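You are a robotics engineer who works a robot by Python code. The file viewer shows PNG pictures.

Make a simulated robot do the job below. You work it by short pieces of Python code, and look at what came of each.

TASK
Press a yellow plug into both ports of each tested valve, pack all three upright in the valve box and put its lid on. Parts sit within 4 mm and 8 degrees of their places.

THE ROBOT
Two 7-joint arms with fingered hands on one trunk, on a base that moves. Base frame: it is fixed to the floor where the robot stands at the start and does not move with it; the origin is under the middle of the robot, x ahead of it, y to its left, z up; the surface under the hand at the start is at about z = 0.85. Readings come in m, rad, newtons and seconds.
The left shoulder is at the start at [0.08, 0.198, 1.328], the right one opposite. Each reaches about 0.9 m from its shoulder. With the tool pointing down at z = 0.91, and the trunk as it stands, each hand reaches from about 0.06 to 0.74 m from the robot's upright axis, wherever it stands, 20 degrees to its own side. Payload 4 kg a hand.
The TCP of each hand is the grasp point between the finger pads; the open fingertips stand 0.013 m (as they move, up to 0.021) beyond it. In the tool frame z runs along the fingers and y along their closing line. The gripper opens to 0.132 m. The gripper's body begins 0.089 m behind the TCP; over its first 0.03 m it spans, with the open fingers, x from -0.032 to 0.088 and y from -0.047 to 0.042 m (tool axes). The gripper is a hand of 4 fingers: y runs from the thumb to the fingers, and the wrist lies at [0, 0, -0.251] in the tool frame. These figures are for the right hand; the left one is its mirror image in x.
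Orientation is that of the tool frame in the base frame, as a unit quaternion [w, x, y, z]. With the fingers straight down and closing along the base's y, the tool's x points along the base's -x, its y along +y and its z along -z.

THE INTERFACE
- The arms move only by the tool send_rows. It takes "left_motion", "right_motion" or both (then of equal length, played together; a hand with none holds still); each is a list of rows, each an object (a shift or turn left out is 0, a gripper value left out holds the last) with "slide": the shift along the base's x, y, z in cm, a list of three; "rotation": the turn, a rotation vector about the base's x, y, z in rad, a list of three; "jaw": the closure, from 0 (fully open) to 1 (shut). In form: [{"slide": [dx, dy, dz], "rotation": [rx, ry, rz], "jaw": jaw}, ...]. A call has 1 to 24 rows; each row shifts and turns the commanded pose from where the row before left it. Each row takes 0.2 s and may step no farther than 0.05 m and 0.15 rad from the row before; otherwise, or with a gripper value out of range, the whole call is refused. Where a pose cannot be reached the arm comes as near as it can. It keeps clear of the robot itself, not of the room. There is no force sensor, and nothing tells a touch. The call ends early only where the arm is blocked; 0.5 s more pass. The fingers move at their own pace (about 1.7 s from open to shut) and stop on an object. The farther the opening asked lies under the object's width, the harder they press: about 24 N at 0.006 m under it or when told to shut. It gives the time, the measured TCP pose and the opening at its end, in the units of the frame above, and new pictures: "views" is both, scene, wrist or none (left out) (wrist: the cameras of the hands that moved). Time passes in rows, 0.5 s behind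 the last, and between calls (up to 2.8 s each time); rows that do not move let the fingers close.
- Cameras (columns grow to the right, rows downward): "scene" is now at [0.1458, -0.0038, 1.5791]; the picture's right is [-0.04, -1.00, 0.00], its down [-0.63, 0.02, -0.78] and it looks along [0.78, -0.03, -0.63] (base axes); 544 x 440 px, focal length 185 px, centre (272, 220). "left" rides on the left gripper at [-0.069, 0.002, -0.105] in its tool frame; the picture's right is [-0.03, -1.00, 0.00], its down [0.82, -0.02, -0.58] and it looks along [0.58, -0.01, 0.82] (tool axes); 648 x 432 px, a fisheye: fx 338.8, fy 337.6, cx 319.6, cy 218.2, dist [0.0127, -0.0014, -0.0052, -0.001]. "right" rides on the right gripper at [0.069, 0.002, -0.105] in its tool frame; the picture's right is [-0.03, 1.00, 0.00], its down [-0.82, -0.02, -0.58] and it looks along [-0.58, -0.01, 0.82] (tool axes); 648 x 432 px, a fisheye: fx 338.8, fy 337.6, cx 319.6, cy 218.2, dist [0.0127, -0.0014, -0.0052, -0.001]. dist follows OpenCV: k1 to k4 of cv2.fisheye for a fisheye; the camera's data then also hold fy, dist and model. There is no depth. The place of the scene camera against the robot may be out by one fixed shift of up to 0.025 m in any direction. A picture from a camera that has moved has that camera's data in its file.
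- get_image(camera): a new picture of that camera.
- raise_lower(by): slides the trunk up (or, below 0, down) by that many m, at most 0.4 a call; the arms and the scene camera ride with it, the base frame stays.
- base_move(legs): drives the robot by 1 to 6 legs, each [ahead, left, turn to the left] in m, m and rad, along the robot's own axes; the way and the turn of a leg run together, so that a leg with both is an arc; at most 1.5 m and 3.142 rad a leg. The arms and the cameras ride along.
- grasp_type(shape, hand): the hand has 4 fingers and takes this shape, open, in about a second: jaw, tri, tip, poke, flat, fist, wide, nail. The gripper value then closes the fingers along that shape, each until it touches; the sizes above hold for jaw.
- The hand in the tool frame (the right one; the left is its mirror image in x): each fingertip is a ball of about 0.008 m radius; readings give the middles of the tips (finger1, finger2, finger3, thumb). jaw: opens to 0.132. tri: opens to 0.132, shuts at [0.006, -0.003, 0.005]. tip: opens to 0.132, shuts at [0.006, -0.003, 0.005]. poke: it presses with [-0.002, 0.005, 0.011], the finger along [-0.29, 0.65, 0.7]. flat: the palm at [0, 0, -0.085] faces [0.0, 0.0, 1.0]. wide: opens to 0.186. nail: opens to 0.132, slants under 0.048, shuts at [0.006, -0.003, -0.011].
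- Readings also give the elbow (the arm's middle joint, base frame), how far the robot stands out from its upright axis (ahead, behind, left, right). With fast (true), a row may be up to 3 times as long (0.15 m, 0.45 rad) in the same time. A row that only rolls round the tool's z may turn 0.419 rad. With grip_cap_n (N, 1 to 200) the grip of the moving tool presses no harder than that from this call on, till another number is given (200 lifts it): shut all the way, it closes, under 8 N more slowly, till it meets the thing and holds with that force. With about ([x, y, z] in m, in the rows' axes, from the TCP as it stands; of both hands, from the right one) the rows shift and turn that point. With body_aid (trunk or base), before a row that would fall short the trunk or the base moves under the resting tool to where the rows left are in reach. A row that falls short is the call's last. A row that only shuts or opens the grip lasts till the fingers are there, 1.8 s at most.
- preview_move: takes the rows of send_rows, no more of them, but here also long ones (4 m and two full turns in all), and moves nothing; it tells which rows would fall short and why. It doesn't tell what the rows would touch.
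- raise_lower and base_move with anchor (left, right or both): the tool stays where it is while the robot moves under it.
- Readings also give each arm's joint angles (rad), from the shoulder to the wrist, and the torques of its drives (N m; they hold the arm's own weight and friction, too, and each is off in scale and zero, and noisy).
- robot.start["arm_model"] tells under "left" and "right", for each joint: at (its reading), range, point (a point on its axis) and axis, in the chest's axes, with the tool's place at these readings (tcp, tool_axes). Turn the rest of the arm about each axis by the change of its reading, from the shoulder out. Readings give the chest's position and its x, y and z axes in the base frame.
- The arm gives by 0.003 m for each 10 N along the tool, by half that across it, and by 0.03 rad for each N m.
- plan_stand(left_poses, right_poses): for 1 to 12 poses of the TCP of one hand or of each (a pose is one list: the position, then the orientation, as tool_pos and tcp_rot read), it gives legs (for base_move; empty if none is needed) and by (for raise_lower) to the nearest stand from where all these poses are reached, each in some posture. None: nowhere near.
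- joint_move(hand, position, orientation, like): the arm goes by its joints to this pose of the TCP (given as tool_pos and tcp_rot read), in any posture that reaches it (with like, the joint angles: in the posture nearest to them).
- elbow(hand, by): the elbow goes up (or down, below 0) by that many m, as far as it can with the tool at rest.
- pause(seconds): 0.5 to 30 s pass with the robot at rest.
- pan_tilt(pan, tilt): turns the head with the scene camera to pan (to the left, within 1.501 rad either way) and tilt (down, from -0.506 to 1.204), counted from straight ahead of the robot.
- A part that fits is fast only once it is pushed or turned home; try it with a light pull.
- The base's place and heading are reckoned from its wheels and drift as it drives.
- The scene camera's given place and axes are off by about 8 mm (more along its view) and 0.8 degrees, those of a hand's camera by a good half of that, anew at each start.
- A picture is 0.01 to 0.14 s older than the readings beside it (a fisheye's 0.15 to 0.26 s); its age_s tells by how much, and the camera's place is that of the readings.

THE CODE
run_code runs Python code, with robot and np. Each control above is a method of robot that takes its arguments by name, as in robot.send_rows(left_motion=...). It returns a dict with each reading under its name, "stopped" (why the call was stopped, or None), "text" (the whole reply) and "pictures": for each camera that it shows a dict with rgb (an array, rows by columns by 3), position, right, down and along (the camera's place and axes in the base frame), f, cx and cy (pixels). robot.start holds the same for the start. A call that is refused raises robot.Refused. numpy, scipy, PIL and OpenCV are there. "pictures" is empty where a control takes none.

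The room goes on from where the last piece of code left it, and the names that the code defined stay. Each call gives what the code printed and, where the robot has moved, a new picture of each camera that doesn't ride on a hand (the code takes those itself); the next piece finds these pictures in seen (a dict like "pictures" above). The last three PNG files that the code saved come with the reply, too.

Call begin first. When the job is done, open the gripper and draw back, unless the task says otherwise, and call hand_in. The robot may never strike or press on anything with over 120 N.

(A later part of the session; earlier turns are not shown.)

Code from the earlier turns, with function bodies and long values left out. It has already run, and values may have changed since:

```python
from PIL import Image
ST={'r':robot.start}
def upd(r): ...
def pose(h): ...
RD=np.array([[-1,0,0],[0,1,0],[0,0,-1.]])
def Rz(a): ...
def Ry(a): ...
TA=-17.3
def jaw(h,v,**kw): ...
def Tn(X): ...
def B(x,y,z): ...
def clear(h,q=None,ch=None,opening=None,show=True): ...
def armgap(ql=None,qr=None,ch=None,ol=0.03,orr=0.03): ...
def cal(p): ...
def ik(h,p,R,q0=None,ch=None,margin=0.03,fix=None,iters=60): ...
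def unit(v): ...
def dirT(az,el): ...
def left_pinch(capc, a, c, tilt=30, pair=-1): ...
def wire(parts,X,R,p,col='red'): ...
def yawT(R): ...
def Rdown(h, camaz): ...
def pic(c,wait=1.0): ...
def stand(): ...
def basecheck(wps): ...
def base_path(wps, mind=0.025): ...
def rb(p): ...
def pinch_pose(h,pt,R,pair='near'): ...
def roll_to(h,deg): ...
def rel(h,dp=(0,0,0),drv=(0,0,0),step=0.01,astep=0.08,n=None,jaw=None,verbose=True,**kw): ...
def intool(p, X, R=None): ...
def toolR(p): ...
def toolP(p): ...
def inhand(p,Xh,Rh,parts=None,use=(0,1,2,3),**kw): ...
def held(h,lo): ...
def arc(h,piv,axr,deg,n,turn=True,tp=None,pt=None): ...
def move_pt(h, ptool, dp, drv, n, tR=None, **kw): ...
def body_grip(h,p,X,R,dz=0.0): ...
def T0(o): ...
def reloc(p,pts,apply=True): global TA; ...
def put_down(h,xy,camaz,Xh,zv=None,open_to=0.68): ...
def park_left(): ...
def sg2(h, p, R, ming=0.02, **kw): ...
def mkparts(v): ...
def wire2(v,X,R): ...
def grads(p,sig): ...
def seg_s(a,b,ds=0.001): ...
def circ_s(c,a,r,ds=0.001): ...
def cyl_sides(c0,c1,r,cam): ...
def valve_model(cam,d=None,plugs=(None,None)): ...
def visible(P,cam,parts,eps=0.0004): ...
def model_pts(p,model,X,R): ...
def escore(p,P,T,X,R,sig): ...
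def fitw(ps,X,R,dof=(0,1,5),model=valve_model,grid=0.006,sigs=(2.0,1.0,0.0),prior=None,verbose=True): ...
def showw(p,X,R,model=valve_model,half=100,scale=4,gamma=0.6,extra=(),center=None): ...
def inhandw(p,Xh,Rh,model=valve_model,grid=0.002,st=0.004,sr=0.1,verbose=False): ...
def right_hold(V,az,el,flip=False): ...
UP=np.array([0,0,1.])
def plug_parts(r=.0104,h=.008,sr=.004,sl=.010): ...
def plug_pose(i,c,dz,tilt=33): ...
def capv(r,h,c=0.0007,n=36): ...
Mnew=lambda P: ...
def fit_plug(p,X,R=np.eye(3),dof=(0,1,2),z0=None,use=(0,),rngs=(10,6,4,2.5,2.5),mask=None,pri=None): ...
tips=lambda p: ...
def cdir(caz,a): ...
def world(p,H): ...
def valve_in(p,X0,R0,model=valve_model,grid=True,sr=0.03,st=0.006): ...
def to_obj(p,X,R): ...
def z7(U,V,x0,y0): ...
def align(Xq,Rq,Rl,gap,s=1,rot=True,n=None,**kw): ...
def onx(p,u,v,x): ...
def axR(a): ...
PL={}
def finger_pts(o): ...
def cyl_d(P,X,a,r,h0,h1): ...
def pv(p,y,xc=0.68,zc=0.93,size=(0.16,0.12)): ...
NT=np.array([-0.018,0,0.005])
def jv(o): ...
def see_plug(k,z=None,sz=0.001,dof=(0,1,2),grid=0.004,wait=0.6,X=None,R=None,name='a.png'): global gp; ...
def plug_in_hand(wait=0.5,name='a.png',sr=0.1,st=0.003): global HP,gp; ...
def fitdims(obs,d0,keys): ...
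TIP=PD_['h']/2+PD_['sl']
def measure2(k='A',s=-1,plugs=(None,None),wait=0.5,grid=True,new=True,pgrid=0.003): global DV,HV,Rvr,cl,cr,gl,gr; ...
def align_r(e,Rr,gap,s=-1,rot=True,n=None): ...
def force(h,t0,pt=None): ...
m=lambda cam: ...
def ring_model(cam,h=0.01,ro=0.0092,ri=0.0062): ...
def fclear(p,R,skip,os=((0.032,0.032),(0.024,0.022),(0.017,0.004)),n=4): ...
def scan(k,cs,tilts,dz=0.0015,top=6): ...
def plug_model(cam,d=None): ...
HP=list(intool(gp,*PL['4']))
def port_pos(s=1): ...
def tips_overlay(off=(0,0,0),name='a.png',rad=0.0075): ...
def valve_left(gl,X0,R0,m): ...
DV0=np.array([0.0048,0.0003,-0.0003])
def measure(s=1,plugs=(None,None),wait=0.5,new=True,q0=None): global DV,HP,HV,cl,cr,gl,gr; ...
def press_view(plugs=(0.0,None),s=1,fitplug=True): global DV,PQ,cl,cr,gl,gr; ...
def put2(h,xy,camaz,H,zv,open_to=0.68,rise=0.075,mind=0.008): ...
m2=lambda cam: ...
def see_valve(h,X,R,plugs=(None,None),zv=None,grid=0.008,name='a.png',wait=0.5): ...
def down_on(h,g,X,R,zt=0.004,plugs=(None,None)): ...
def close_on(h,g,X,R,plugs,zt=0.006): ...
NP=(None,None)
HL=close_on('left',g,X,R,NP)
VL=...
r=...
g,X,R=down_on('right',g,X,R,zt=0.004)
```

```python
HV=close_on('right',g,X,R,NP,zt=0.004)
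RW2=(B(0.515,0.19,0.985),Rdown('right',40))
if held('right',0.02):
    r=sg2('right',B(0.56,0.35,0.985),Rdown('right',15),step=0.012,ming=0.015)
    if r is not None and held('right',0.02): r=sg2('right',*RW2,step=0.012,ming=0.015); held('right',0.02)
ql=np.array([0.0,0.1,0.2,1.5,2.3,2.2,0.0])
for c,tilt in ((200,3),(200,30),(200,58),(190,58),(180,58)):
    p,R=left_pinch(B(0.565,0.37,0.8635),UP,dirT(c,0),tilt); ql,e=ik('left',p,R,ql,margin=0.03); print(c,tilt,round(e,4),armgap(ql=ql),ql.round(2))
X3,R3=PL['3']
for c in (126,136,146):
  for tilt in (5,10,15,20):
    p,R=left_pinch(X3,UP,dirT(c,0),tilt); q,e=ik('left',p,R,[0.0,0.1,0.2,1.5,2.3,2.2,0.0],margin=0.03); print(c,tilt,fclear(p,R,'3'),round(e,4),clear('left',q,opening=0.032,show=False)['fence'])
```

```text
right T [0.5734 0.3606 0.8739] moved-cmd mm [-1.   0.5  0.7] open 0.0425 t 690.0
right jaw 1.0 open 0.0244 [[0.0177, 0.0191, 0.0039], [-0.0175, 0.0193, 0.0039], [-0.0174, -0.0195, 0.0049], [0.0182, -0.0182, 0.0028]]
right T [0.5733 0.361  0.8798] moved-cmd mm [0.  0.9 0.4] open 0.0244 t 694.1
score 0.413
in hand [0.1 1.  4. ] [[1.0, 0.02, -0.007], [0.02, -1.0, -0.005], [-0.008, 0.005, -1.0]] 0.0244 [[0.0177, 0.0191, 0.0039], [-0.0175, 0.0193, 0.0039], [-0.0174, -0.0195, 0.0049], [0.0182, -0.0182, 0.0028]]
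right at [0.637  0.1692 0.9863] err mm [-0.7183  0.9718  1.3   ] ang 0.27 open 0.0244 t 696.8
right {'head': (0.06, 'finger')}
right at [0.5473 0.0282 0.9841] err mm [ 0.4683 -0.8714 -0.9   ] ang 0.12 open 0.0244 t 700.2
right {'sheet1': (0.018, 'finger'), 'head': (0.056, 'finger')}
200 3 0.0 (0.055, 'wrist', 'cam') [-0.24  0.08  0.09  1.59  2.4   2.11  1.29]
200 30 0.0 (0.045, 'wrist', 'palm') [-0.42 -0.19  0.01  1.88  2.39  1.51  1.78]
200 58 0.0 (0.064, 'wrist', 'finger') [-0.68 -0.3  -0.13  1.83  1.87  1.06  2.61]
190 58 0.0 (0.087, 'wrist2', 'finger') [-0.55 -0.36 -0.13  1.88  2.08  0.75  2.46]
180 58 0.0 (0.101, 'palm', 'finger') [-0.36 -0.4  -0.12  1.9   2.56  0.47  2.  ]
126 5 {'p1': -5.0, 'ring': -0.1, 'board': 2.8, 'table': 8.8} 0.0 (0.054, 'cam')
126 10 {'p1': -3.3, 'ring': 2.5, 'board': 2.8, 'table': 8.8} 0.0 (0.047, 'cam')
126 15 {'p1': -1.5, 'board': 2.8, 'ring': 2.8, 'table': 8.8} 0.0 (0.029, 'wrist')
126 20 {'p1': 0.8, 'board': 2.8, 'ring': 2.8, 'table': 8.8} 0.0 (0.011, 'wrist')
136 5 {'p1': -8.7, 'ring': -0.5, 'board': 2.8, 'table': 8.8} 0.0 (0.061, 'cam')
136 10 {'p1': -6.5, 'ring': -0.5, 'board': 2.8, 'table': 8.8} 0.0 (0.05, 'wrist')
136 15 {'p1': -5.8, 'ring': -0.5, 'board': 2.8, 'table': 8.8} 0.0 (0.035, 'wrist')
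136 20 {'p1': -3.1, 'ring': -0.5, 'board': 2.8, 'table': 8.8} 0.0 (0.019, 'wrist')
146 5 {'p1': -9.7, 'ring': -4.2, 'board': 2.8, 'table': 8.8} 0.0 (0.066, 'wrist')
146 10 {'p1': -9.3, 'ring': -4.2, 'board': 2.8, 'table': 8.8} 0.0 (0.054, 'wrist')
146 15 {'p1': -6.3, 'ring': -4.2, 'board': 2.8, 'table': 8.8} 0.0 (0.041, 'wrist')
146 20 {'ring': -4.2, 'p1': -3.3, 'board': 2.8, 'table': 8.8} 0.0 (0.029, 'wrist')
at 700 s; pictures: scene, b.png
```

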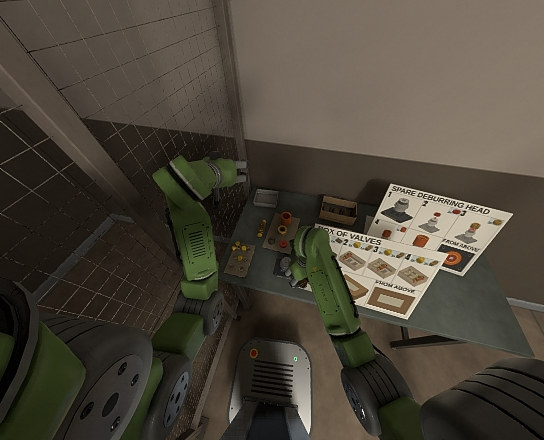

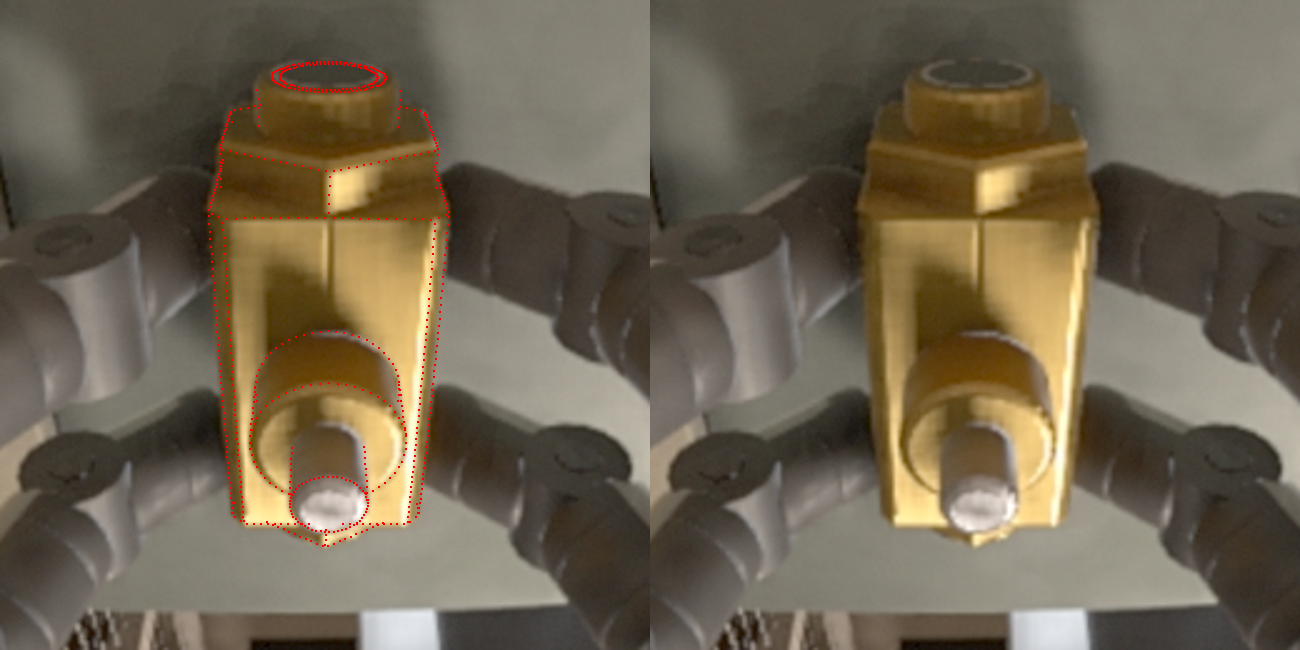

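```python
def right_to_press(z=0.90):
    r=sg2('right',B(0.56,0.35,0.985),Rdown('right',15),step=0.015,ming=0.015)
    for el,az,zz in ((-60,38,0.965),(-30,30,0.965),(0,25,0.95)):
        if r is None or not held('right',0.02): return None
        r=sg2('right',*right_hold(B(0.57,0.364,zz),az,el),step=0.02,astep=0.09,ming=0.02)
    if r is None: return None
    return sg2('right',*right_hold(B(0.556,0.370,z),25,0),step=0.01,ming=0.02,mind=0.001)
def right_from_press():
    p,R=pose('right'); r=rel('right',[0,0,0.95-p[2]],step=0.01)
    for el,az,z in ((-30,30,0.965),(-60,38,0.965),(-89.9,15,0.96)):
        r=sg2('right',*right_hold(B(0.575,0.362,z),az,el),step=0.02,astep=0.09,ming=0.02)
        if r is None or not held('right',0.02): return None
    return r
r=right_to_press(0.902)
gr=cal(pic('right',0.5)); Xr,Rr=valve_in(gr,*world(gr,HV),grid=False); HV=list(intool(gr,Xr,Rr)); print(HV,(Rz(-TA)@Rr[:,0]).round(3))
scan('1',range(60,320,10),(10,15,20))
```

```text
right at [0.6385 0.1701 0.985 ] err mm [0.7817 1.8718 0.    ] ang 0.18 open 0.0244 t 703.1
right {'head': (0.062, 'finger')}
right at [0.6485 0.1766 0.9691] err mm [-0.6711 -2.1945  0.651 ] ang 0.11 open 0.0244 t 705.0
right {'head': (0.05, 'finger')}
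right at [0.6473 0.1791 0.9669] err mm [-0.509   0.3045 -0.0542] ang 0.26 open 0.0244 t 706.9
right {'head': (0.038, 'finger')}
right at [0.6478 0.1796 0.9483] err mm [ 0.461   0.5542 -1.6358] ang 0.21 open 0.0242 t 708.6
right {'head': (0.032, 'finger'), 'table': (0.051, 'palm')}
right at [0.6353 0.1883 0.9028] err mm [-0.481  -0.666   0.8642] ang 0.55 open 0.0242 t 710.0
right {'head': (0.043, 'finger'), 'table': (0.009, 'palm')}
score 0.321
[array([0.0001, 0.001 , 0.0038]), array([[ 0.9999,  0.0154,  0.0065],
       [ 0.0154, -0.9998, -0.0086],
       [ 0.0063,  0.0086, -0.9999]])] [ 0.012 -0.001  1.   ]
1 6.6 110 10 {'p3': 6.6, 'ring': 7.0, 'p0': 10.6} 0.038 [ 0.04  0.25  0.1   1.36  2.61  2.07 -0.51]
1 6.0 110 15 {'p3': 6.0, 'ring': 8.0, 'p0': 9.7} 0.023 [ 0.09  0.25  0.1   1.36  2.71  2.06 -0.55]
1 5.6 120 10 {'p0': 5.6, 'ring': 5.7, 'p3': 10.5} 0.043 [ 0.03  0.24  0.1   1.38  2.62  2.04 -0.32]
1 5.5 80 15 {'p3': 5.5, 'ring': 6.6, 'p0': 22.3} 0.021 [ 0.08  0.33  0.1   1.24  2.61  2.2  -1.14]
1 5.2 80 10 {'p3': 5.2, 'ring': 6.6, 'p0': 22.5} 0.035 [ 0.03  0.29  0.11  1.28  2.55  2.18 -1.09]
1 4.9 120 15 {'p0': 4.9, 'ring': 5.7, 'p3': 9.6} 0.027 [ 0.08  0.22  0.1   1.4   2.73  2.01 -0.34]
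at 710 s; pictures: scene
```

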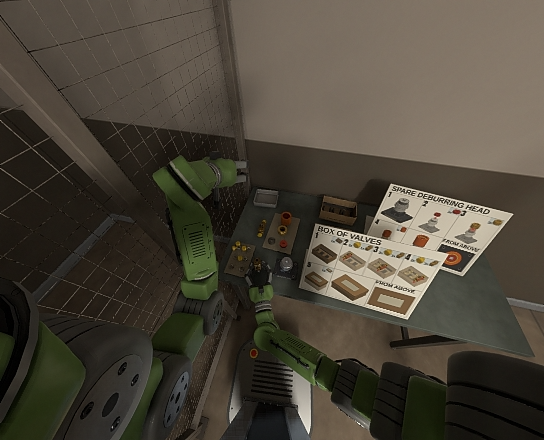

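```python
def unpark_left():
    r=sg2('left',B(0.62,0.45,1.10),Rz(TA+5)@Ry(-30)@RD@Rz(-175),step=0.03,ming=0.015)
    return r and sg2('left',*left_pinch(B(0.61,0.46,0.98),UP,dirT(165,0),5),step=0.025,ming=0.015)
r=unpark_left()
jaw('left',jv(0.032),grip_cap_n=6)
if r is not None: r=sg2('left',*left_pinch(PL['1'][0]+[0,0,0.035],UP,dirT(110,0),13),step=0.015,ming=0.012)
d=see_plug('1',0.872,name='b.png')
rel('left',d+[0,0,0.013],step=0.006)
d=see_plug('1',0.872,grid=0.002)
```

```text
left at [0.7272 0.2431 1.1009] err mm [ 2.2679 -2.5476  0.9   ] ang 0.13 open 0.0449 t 713.0
left {'fence': (0.078, 'wrist')}
left at [0.7331 0.2503 0.9871] err mm [-0.0545  1.5002  0.5502] ang 0.1 open 0.0449 t 714.6
left {'fence': (0.069, 'wrist')}
left jaw 0.7575757575757576 open 0.031 [[-0.0183, 0.0229, 0.0059], [0.0187, 0.0221, 0.0048], [0.0183, -0.0235, 0.0052], [-0.0181, -0.0237, 0.0046]]
left at [0.7405 0.2369 0.9155] err mm [-0.4655  1.1435  0.379 ] ang 0.16 open 0.0315 t 718.0
left {'fence': (0.028, 'wrist')}
score 0.421
1 T [0.6315 0.4609 0.8724] plug-tip mm: camside -0.2 closing 0.4 up -33.5 in tool [-25.4   0.4  37.6] axis [0. 0. 1.]
left T [0.6382 0.4441 0.8963] moved-cmd mm [-0.2 -2.3  0.7] open 0.0315 t 719.8
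score 0.418
1 T [0.6312 0.4605 0.8723] plug-tip mm: camside 0.6 closing 0.5 up -13.7 in tool [-21.7   0.5  18.2] axis [0. 0. 1.]
at 720 s; pictures: scene, b.png, a.png
```

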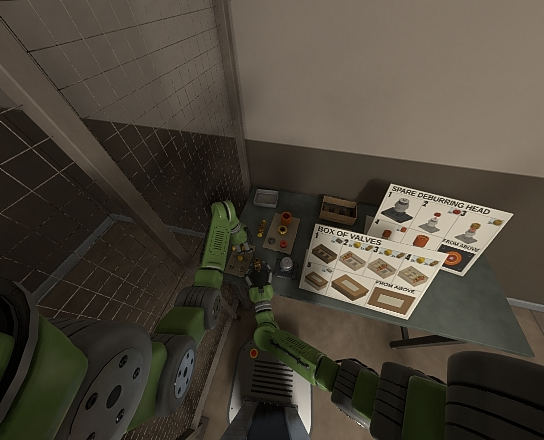

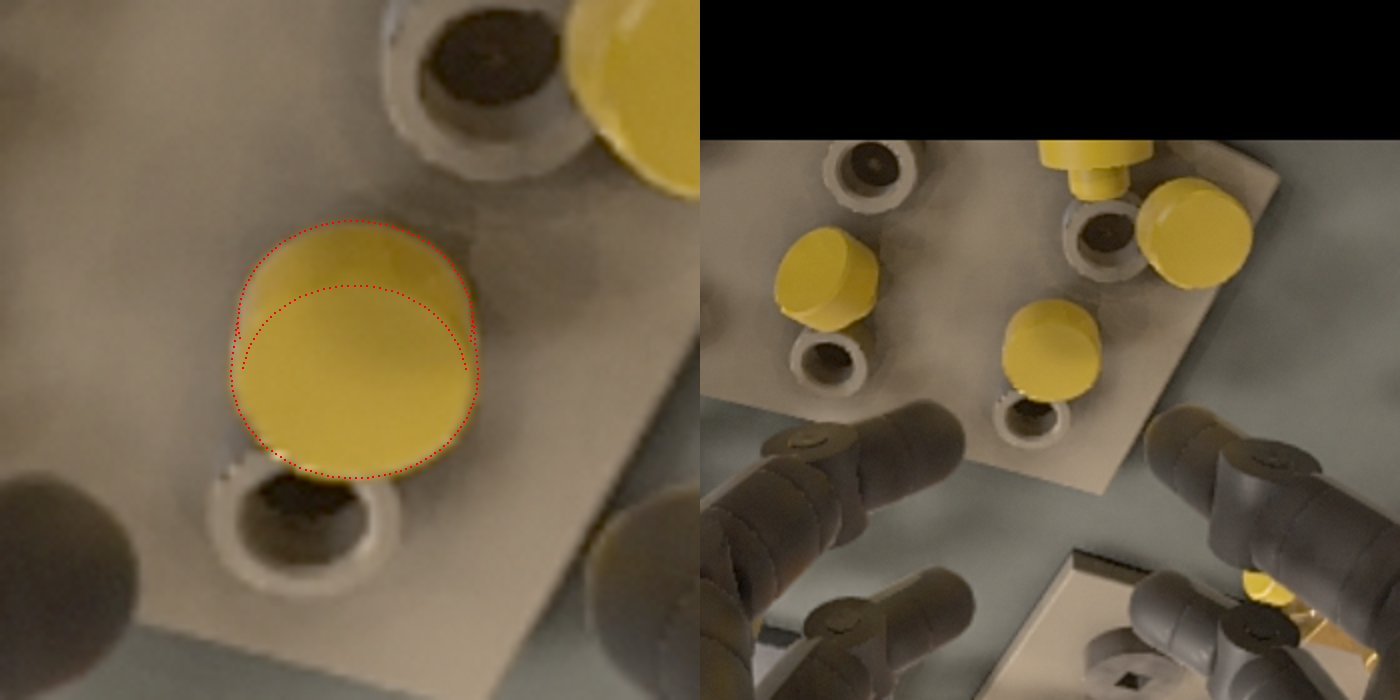

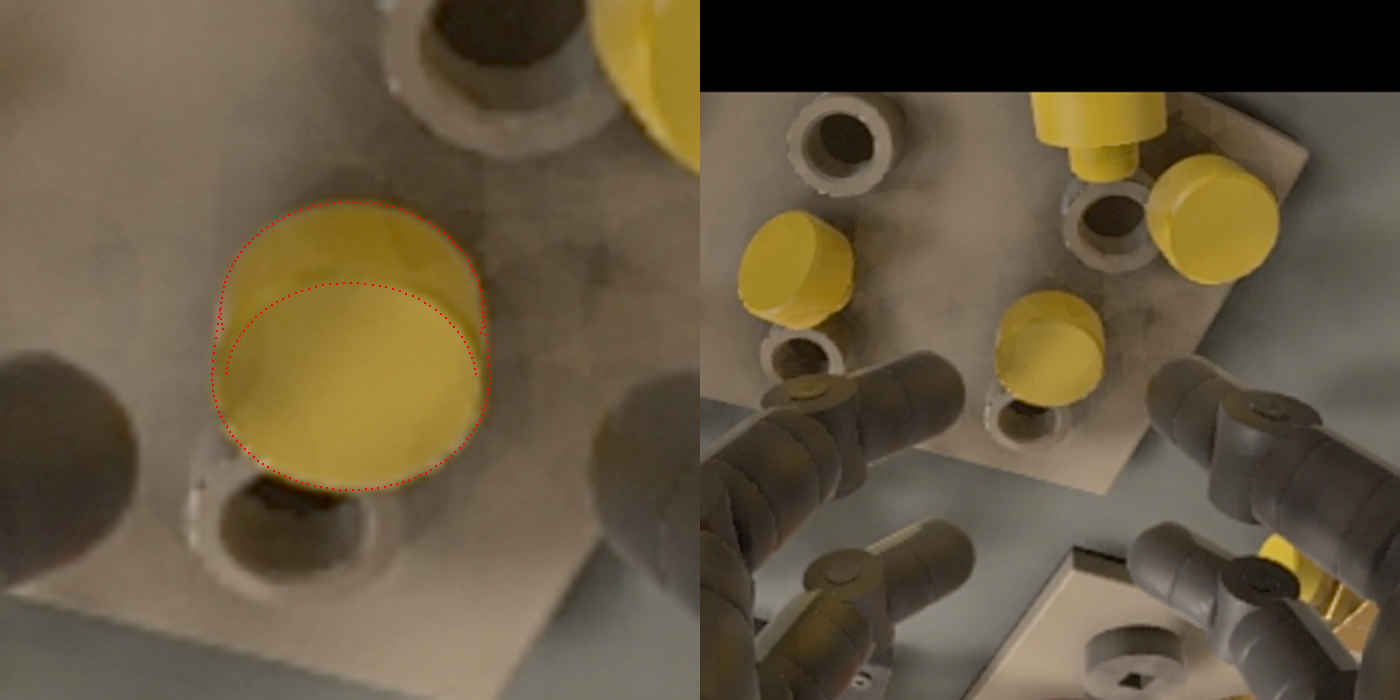

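```python
def pick_plug(k,d,z,c,up=0.0015,bias=0.0005,o=0.0158,dof=(0,1,2),lift=0.02):
    global HP
    off=np.array([0,0,up])+dirT(c,0)*bias
    rel('left',d+off,step=0.004)
    for i in range(3):
        d=see_plug(k,z,grid=0.002,dof=dof,name='b.png'); e=d+off
        if np.abs(e@toolR(gp)[:,1])<0.0006 and np.linalg.norm(e)<0.0013: break
        if i<2: rel('left',e*0.9,n=1)
    jaw('left',jv(o),grip_cap_n=6); upd(robot.pause(seconds=1.0))
    HP=list(intool(gp,*PL[k])); HP[0][1]=0.0003
    rel('left',[0,0,0.006],n=3); rel('left',[0,0,lift],n=3)
    return plug_in_hand()
X,R=pick_plug('1',d,0.872,110)
```

```text
left T [0.6363 0.4448 0.882 ] moved-cmd mm [-1.  -0.1 -2.1] open 0.0315 t 721.7
score 0.449
1 T [0.6311 0.462  0.8731] plug-tip mm: camside -0.1 closing -0.2 up -1.3 in tool [-18.2  -0.2   6.3] axis [0. 0. 1.]
left jaw 0.8803030303030303 open 0.0181 [[-0.0181, 0.0162, 0.0051], [0.0186, 0.0079, 0.002], [0.0169, -0.0082, 0.0015], [-0.0188, -0.0158, 0.0059]]
left T [0.6378 0.4467 0.8891] moved-cmd mm [1.8 0.9 1.1] open 0.0181 t 725.4
left T [0.6373 0.4464 0.9102] moved-cmd mm [-0.5 -0.2  1.1] open 0.0181 t 726.3
score 0.421
in hand [-17.2  -0.1   7.5] [ 0.185 -0.016 -0.983] world axis [-0.005  0.046  0.999] T [0.6324 0.4616 0.8972] tips [[-0.0181, 0.0162, 0.0051], [-0.0188, -0.0158, 0.0059]] open 0.0181
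at 727 s; pictures: scene, b.png, a.png
```

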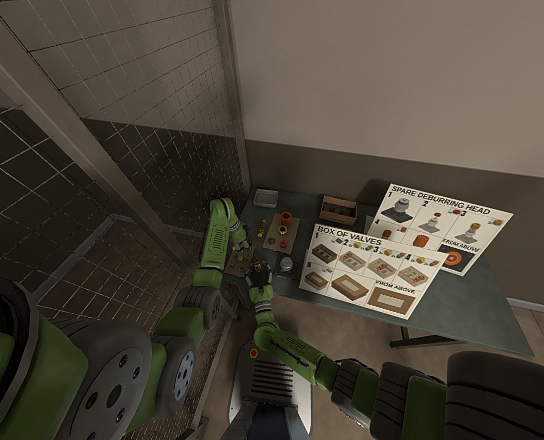

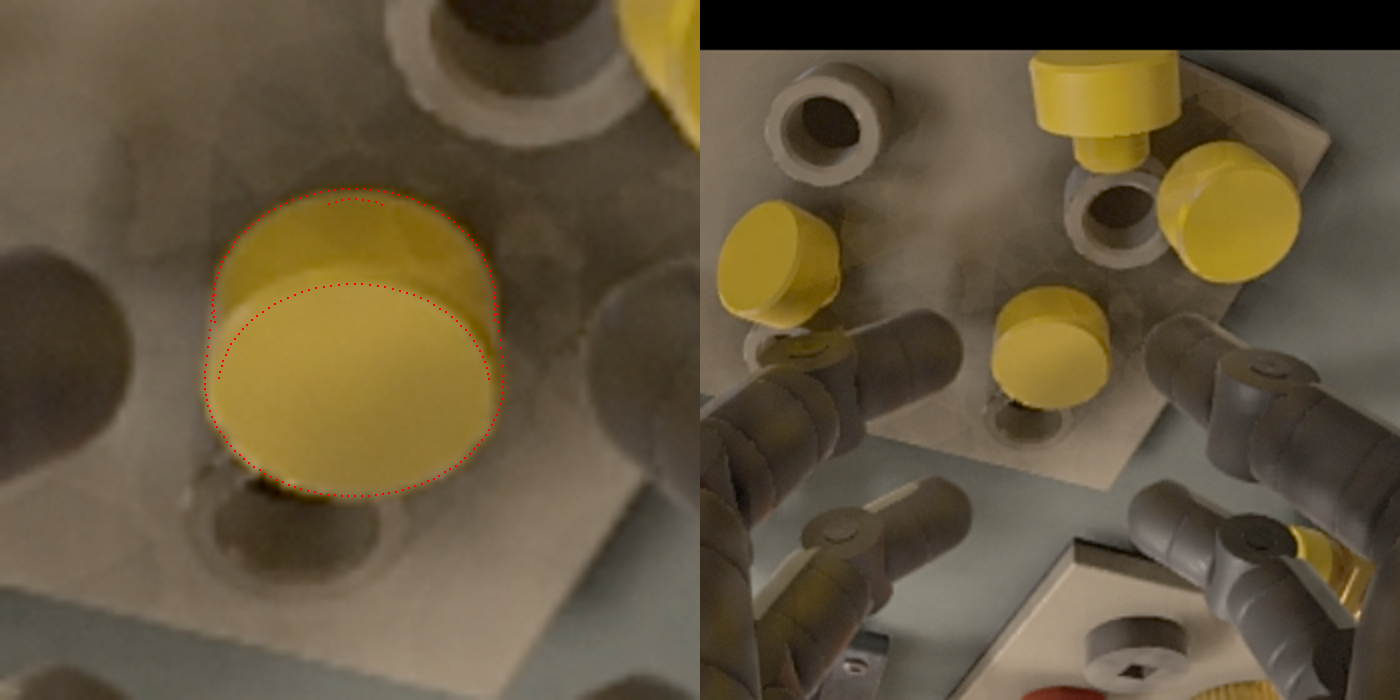

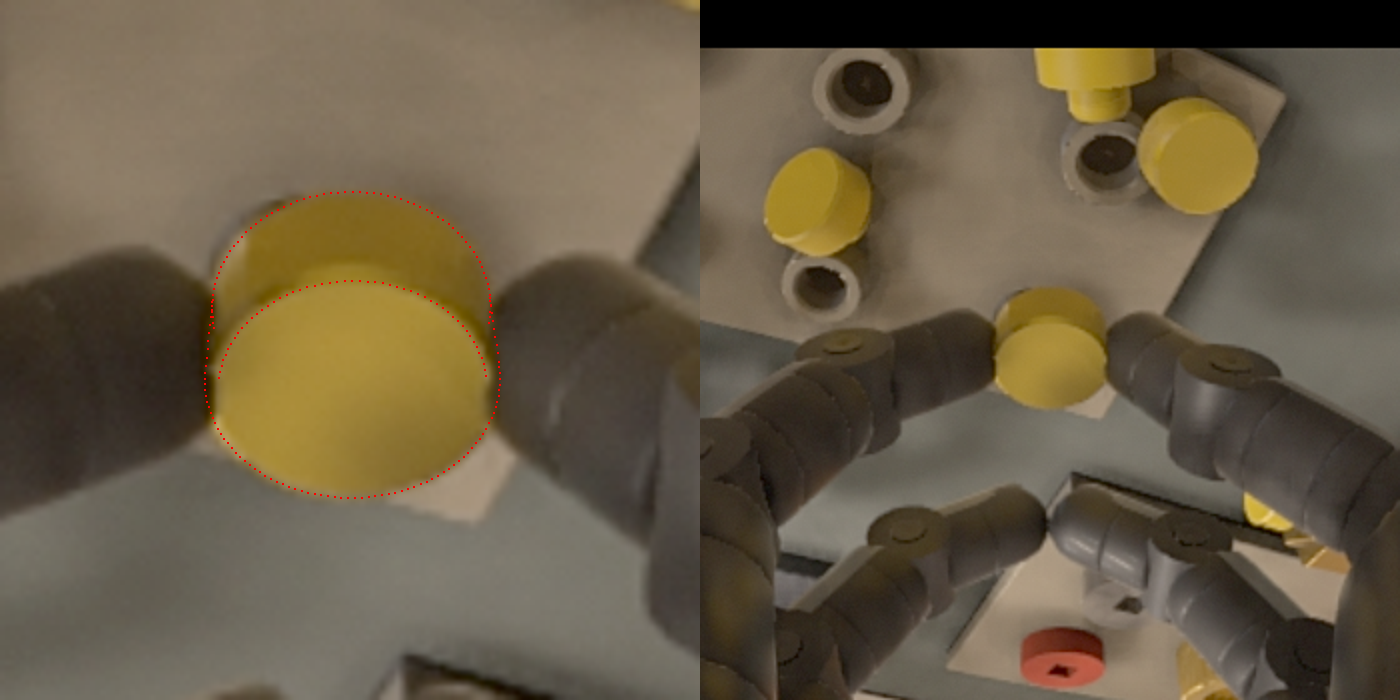

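```python
del PL['1']; DV=DV0.copy()
def to_port(tilt,plugs):
    P=port_pos()
    p0,R0=pose('left'); t0=Tn(p0+R0@NT)
    r=sg2('left',*left_pinch(B(0.615,0.445,0.962),UP,dirT(150,0),tilt),step=0.012,astep=0.1,ming=0.012)
    if r is not None and held('left',0.012): r=sg2('left',*left_pinch(P+[0,0,0.027],UP,dirT(165,0),tilt),step=0.01,astep=0.1,ming=0.008)
    print(armgap(),ST['r']['left_joint angles'])
    return measure(1,plugs,fix=True)
Xq,Rq,Rl=to_port(13,NP)
```

```text
left at [0.7307 0.2295 0.971 ] err mm [ 0.9351 -0.7859  0.079 ] ang 0.11 open 0.0181 t 728.7
left {'fence': (0.066, 'wrist')}
left at [0.6578 0.1786 0.9747] err mm [-0.5724 -0.537  -1.1949] ang 0.33 open 0.0181 t 731.0
left {'head': (0.065, 'finger')}
(0.026, 'finger', 'finger') [-0.218, -0.302, 0.654, 1.658, 2.379, 2.248, 0.586]
left valve scores [np.float64(0.281), np.float64(0.28), np.float64(0.28)]
score 0.356
DV [ 5.9  0.7 -0.1] valve in hand [0.1 1.  3.8] plug in hand [-18.4   0.1   4.9] [ 0.245 -0.048 -0.968] | tip-port [11.65  0.47  1.94] axis [ 0.999  0.028 -0.039] open 0.0181
at 731 s; pictures: scene, a.png
```

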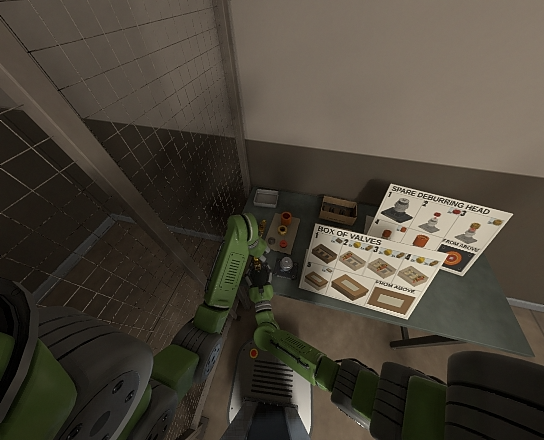

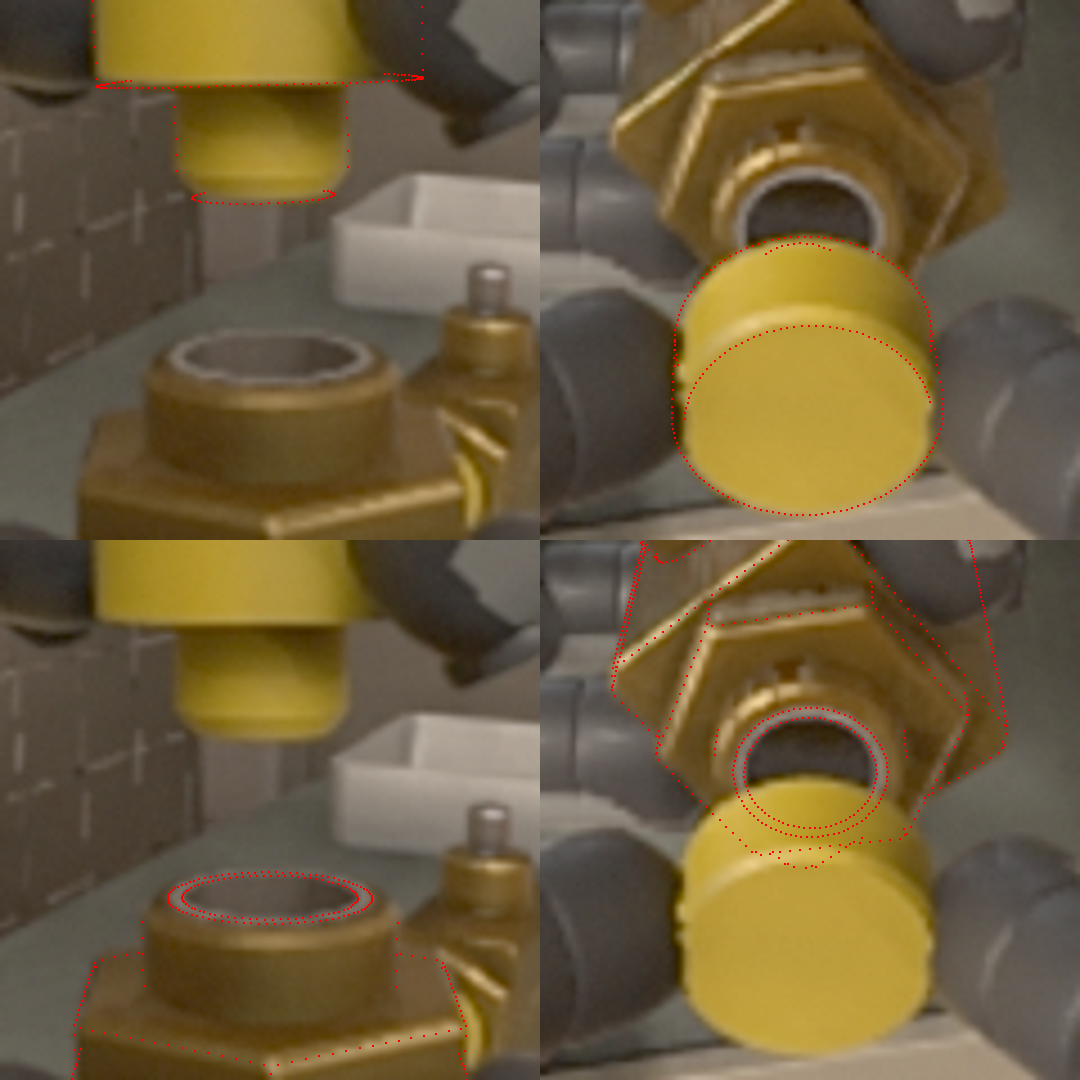

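```python
def lat(Xq,Rq): 
    tip=Xq-Rq[:,2]*TIP; return tip,np.hypot(tip[1],tip[2])
def approach(Xq,Rq,Rl,plugs):
    align(Xq,Rq,Rl,0.004); Xq,Rq,Rl=measure(1,plugs,fix=True)
    align(Xq,Rq,Rl,0.0012,rot=False,n=2); Xq,Rq,Rl=measure(1,plugs,fix=True)
    for i in range(4):
        tip,l=lat(Xq,Rq)
        if l<0.0006: break
        rel('left',-Rl@np.array([0,tip[1],tip[2]])*0.75,n=1,verbose=False); Xq,Rq,Rl=measure(1,plugs,fix=True)
    return Xq,Rq,Rl
Xq,Rq,Rl=approach(Xq,Rq,Rl,NP)
```

```text
left valve scores [np.float64(0.299), np.float64(0.299), np.float64(0.299)]
score 0.422
DV [ 6.   0.5 -2.3] valve in hand [0.1 1.  3.8] plug in hand [-17.7  -0.    7.1] [ 0.236 -0.029 -0.971] | tip-port [ 3.66 -1.07 -0.47] axis [ 1.    -0.007  0.025] open 0.0181
left valve scores [np.float64(0.271), np.float64(0.271), np.float64(0.271)]
score 0.421
DV [ 5.9  0.9 -1.7] valve in hand [0.1 1.  3.8] plug in hand [-17.7  -0.1   6.9] [ 0.226 -0.01  -0.974] | tip-port [ 2.2   0.63 -1.49] axis [ 0.999 -0.012  0.038] open 0.0181
left valve scores [np.float64(0.241), np.float64(0.241), np.float64(0.238)]
score 0.414
DV [ 4.5  0.4 -1.2] valve in hand [0.1 1.  3.8] plug in hand [-17.8  -0.1   6.3] [ 0.225 -0.002 -0.974] | tip-port [2.29 0.3  0.44] axis [ 0.999 -0.018  0.042] open 0.0181
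at 735 s; pictures: scene, a.png
```

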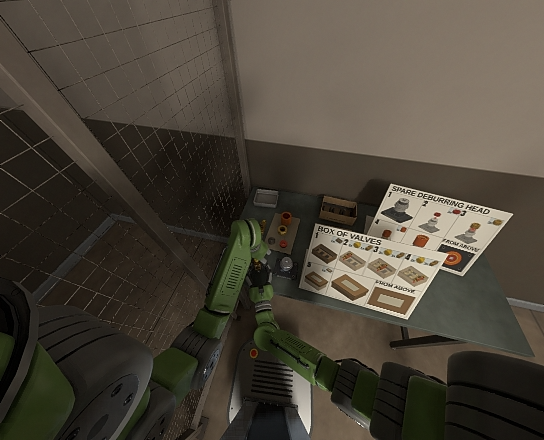

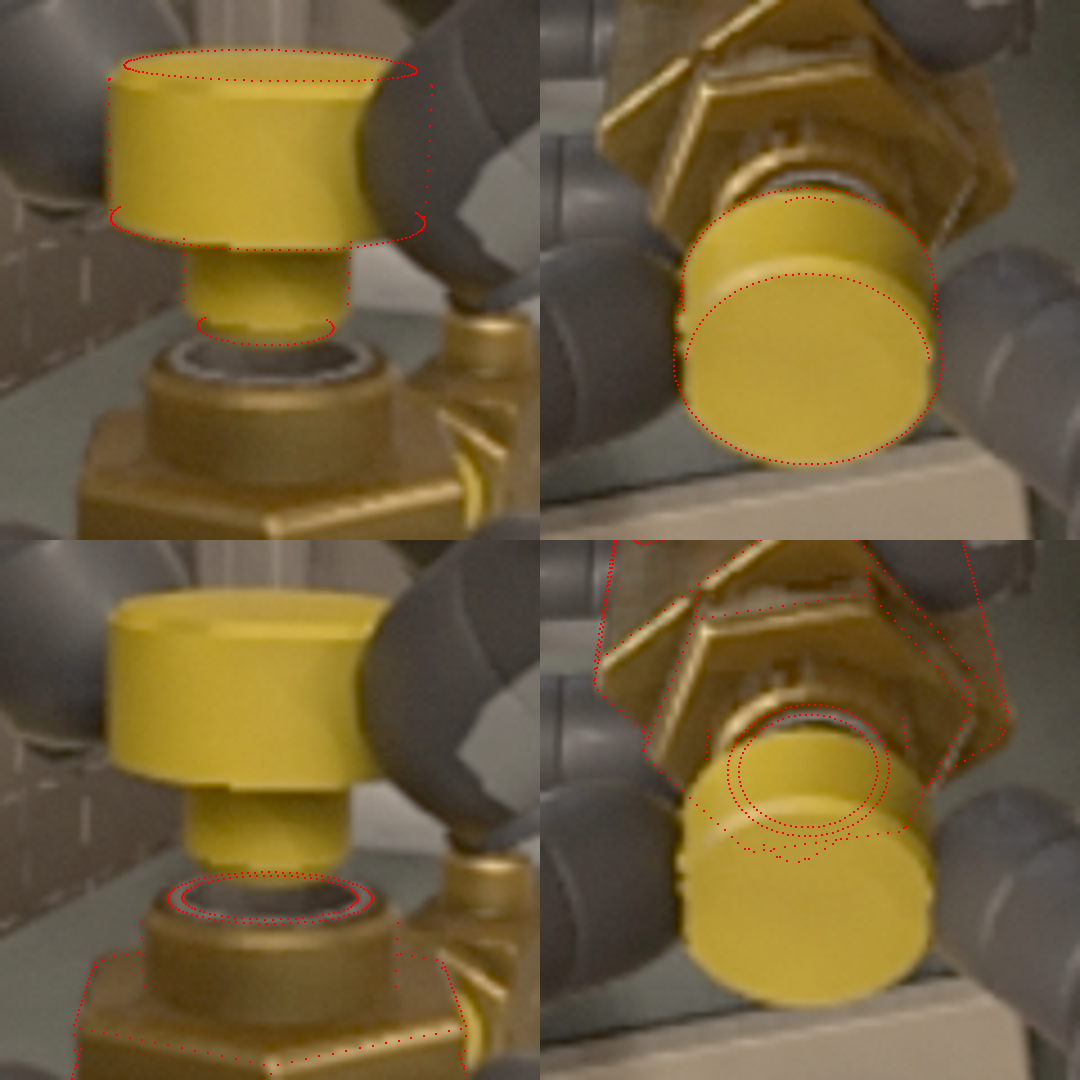

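```python
tl0=np.array(ST['r']['left_joint torques']); tq0=np.array(ST['r']['right_joint torques'])
tip,l=lat(Xq,Rq)
rel('left',Rl@np.array([-0.0042,-tip[1]*0.5,-tip[2]*0.5]),n=4)
Xq,Rq,Rl=measure(1,NP,fix=True); print(force('left',tl0),force('right',tq0)); Image.open('a.png').save('b.png')
tip,l=lat(Xq,Rq)
if tip[0]<0.0362 and Rq[0,2]>0.995:
    rel('left',Rl@np.array([-0.003,0,0]),n=3)
    Xq,Rq,Rl=measure(1,NP,fix=True); print(force('left',tl0),force('right',tq0))
```

```text
left T [0.5765 0.3654 0.9609] moved-cmd mm [ 1.5 -0.5 -0.9] open 0.016 t 736.3
left valve scores [np.float64(0.245), np.float64(0.245), np.float64(0.239)]
score 0.395
DV [ 3.9  2.1 -0.4] valve in hand [0.1 1.  3.8] plug in hand [-17.7  -1.2   6.1] [ 0.248 -0.035 -0.968] | tip-port [-1.44 -0.13 -0.88] axis [ 1.    -0.007  0.006] open 0.0155
[ 0.8 -0.5  0.2] [ 2.4  0.4 -1.6]
left T [0.5751 0.3638 0.9583] moved-cmd mm [-2.  -1.2  0.3] open 0.0144 t 737.9
left valve scores [np.float64(0.241), np.float64(0.241), np.float64(0.241)]
score 0.386
DV [ 5.2  0.5 -1.8] valve in hand [0.1 1.  3.8] plug in hand [-16.6  -1.1   4.8] [ 0.162 -0.044 -0.986] | tip-port [-1.83 -0.45 -1.35] axis [0.996 0.053 0.065] open 0.0144
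[ 0.5 -0.6  1.1] [ 1.  -0.3 -1.9]
at 738 s; pictures: scene, b.png, a.png
```

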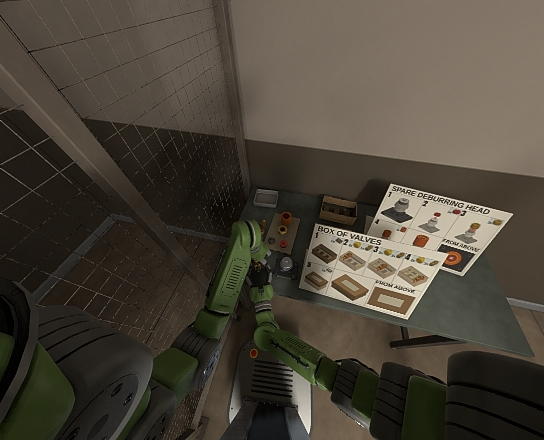

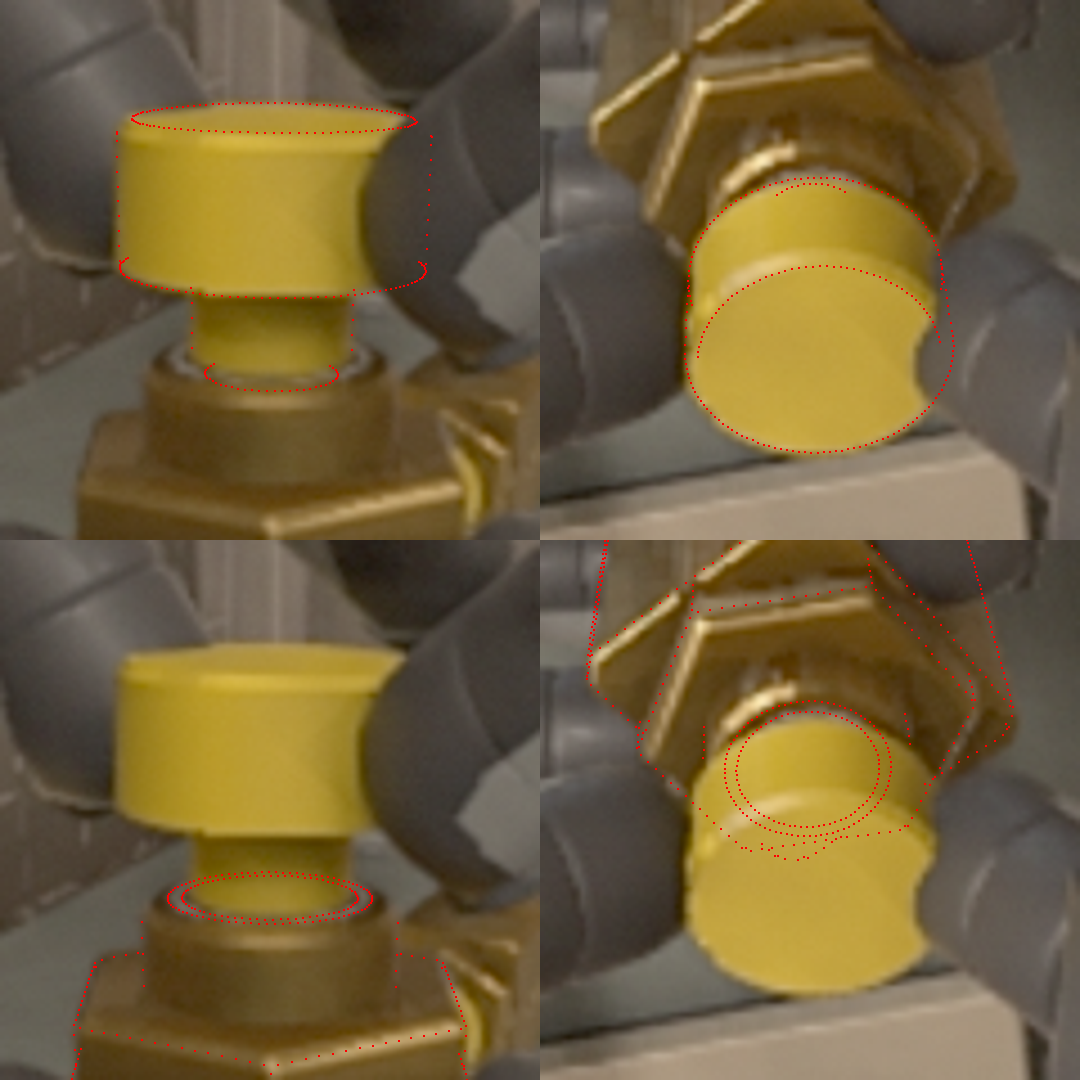

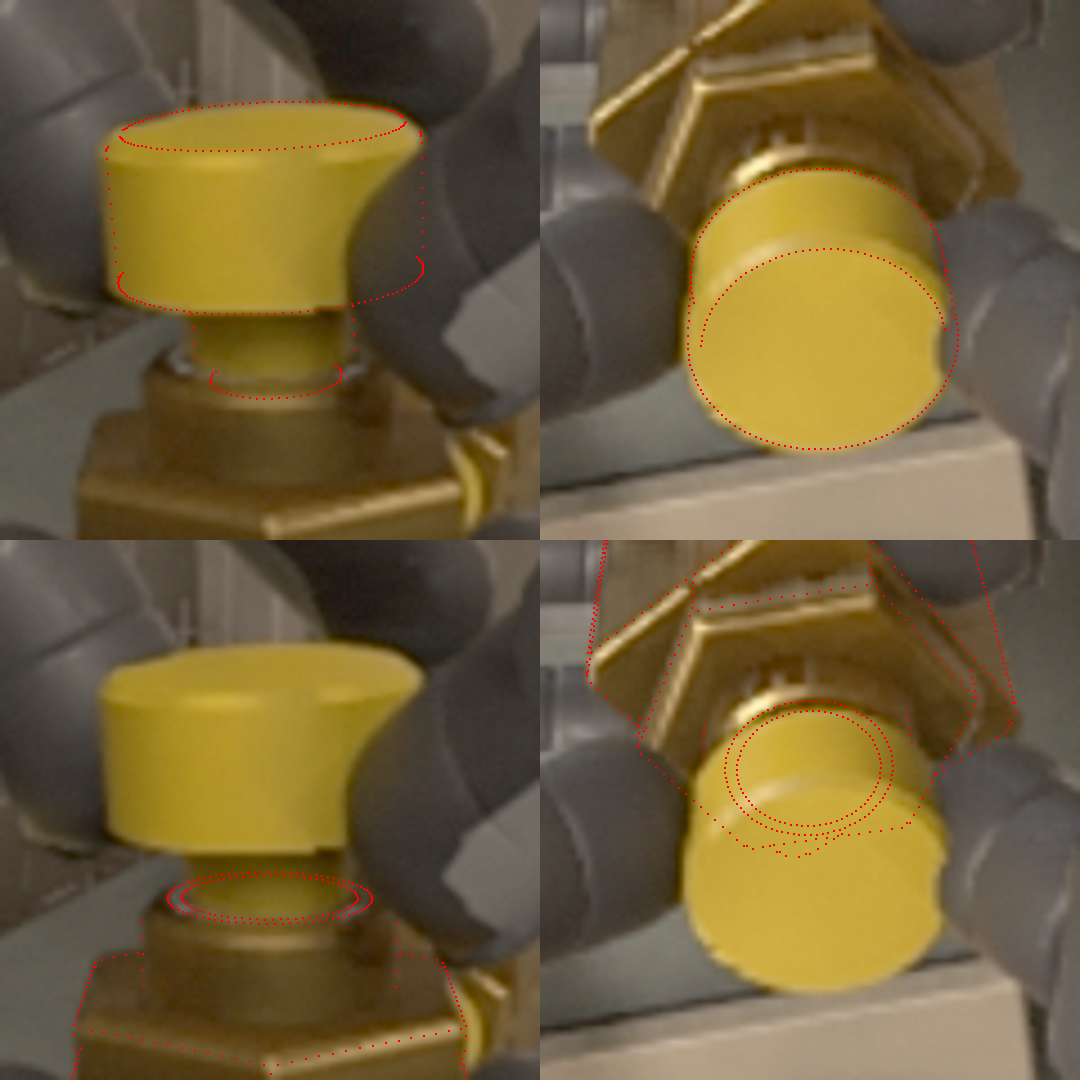

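```python
rel('left',Rl@np.array([0,-0.0005,-0.0007]),n=1)
Xq,Rq,Rl=measure(1,NP,fix=True); Image.open('a.png').save('b.png')
if Rq[0,2]>0.993:
    jaw('left',jv(0.032)); upd(robot.pause(seconds=0.5))
    Xq,Rq,Rl=measure(1,NP,fix=True,q0=(Xq,Rq))
```

```text
left T [0.5766 0.3652 0.9583] moved-cmd mm [0.9 1.  0.4] open 0.0143 t 739.1
left valve scores [np.float64(0.259), np.float64(0.259), np.float64(0.259)]
score 0.422
DV [ 5.3  1.2 -0.9] valve in hand [0.1 1.  3.8] plug in hand [-17.1  -1.2   3.6] [ 0.234 -0.062 -0.97 ] | tip-port [-1.59 -0.36 -0.85] axis [ 1.     0.02  -0.001] open 0.0133
left jaw 0.7575757575757576 open 0.0314 [[-0.0181, 0.0242, 0.0055], [0.0183, 0.0236, 0.0052], [0.0174, -0.0235, 0.005], [-0.0189, -0.0236, 0.0059]]
left valve scores [np.float64(0.241), np.float64(0.241), np.float64(0.24)]
score 0.473
DV [ 5.2  1.  -1.1] valve in hand [0.1 1.  3.8] plug in hand [-17.3  -0.9   3.2] [ 0.241 -0.058 -0.969] | tip-port [-1.54 -0.22 -0.85] axis [ 1.     0.015 -0.004] open 0.0314
at 742 s; pictures: scene, b.png, a.png
```

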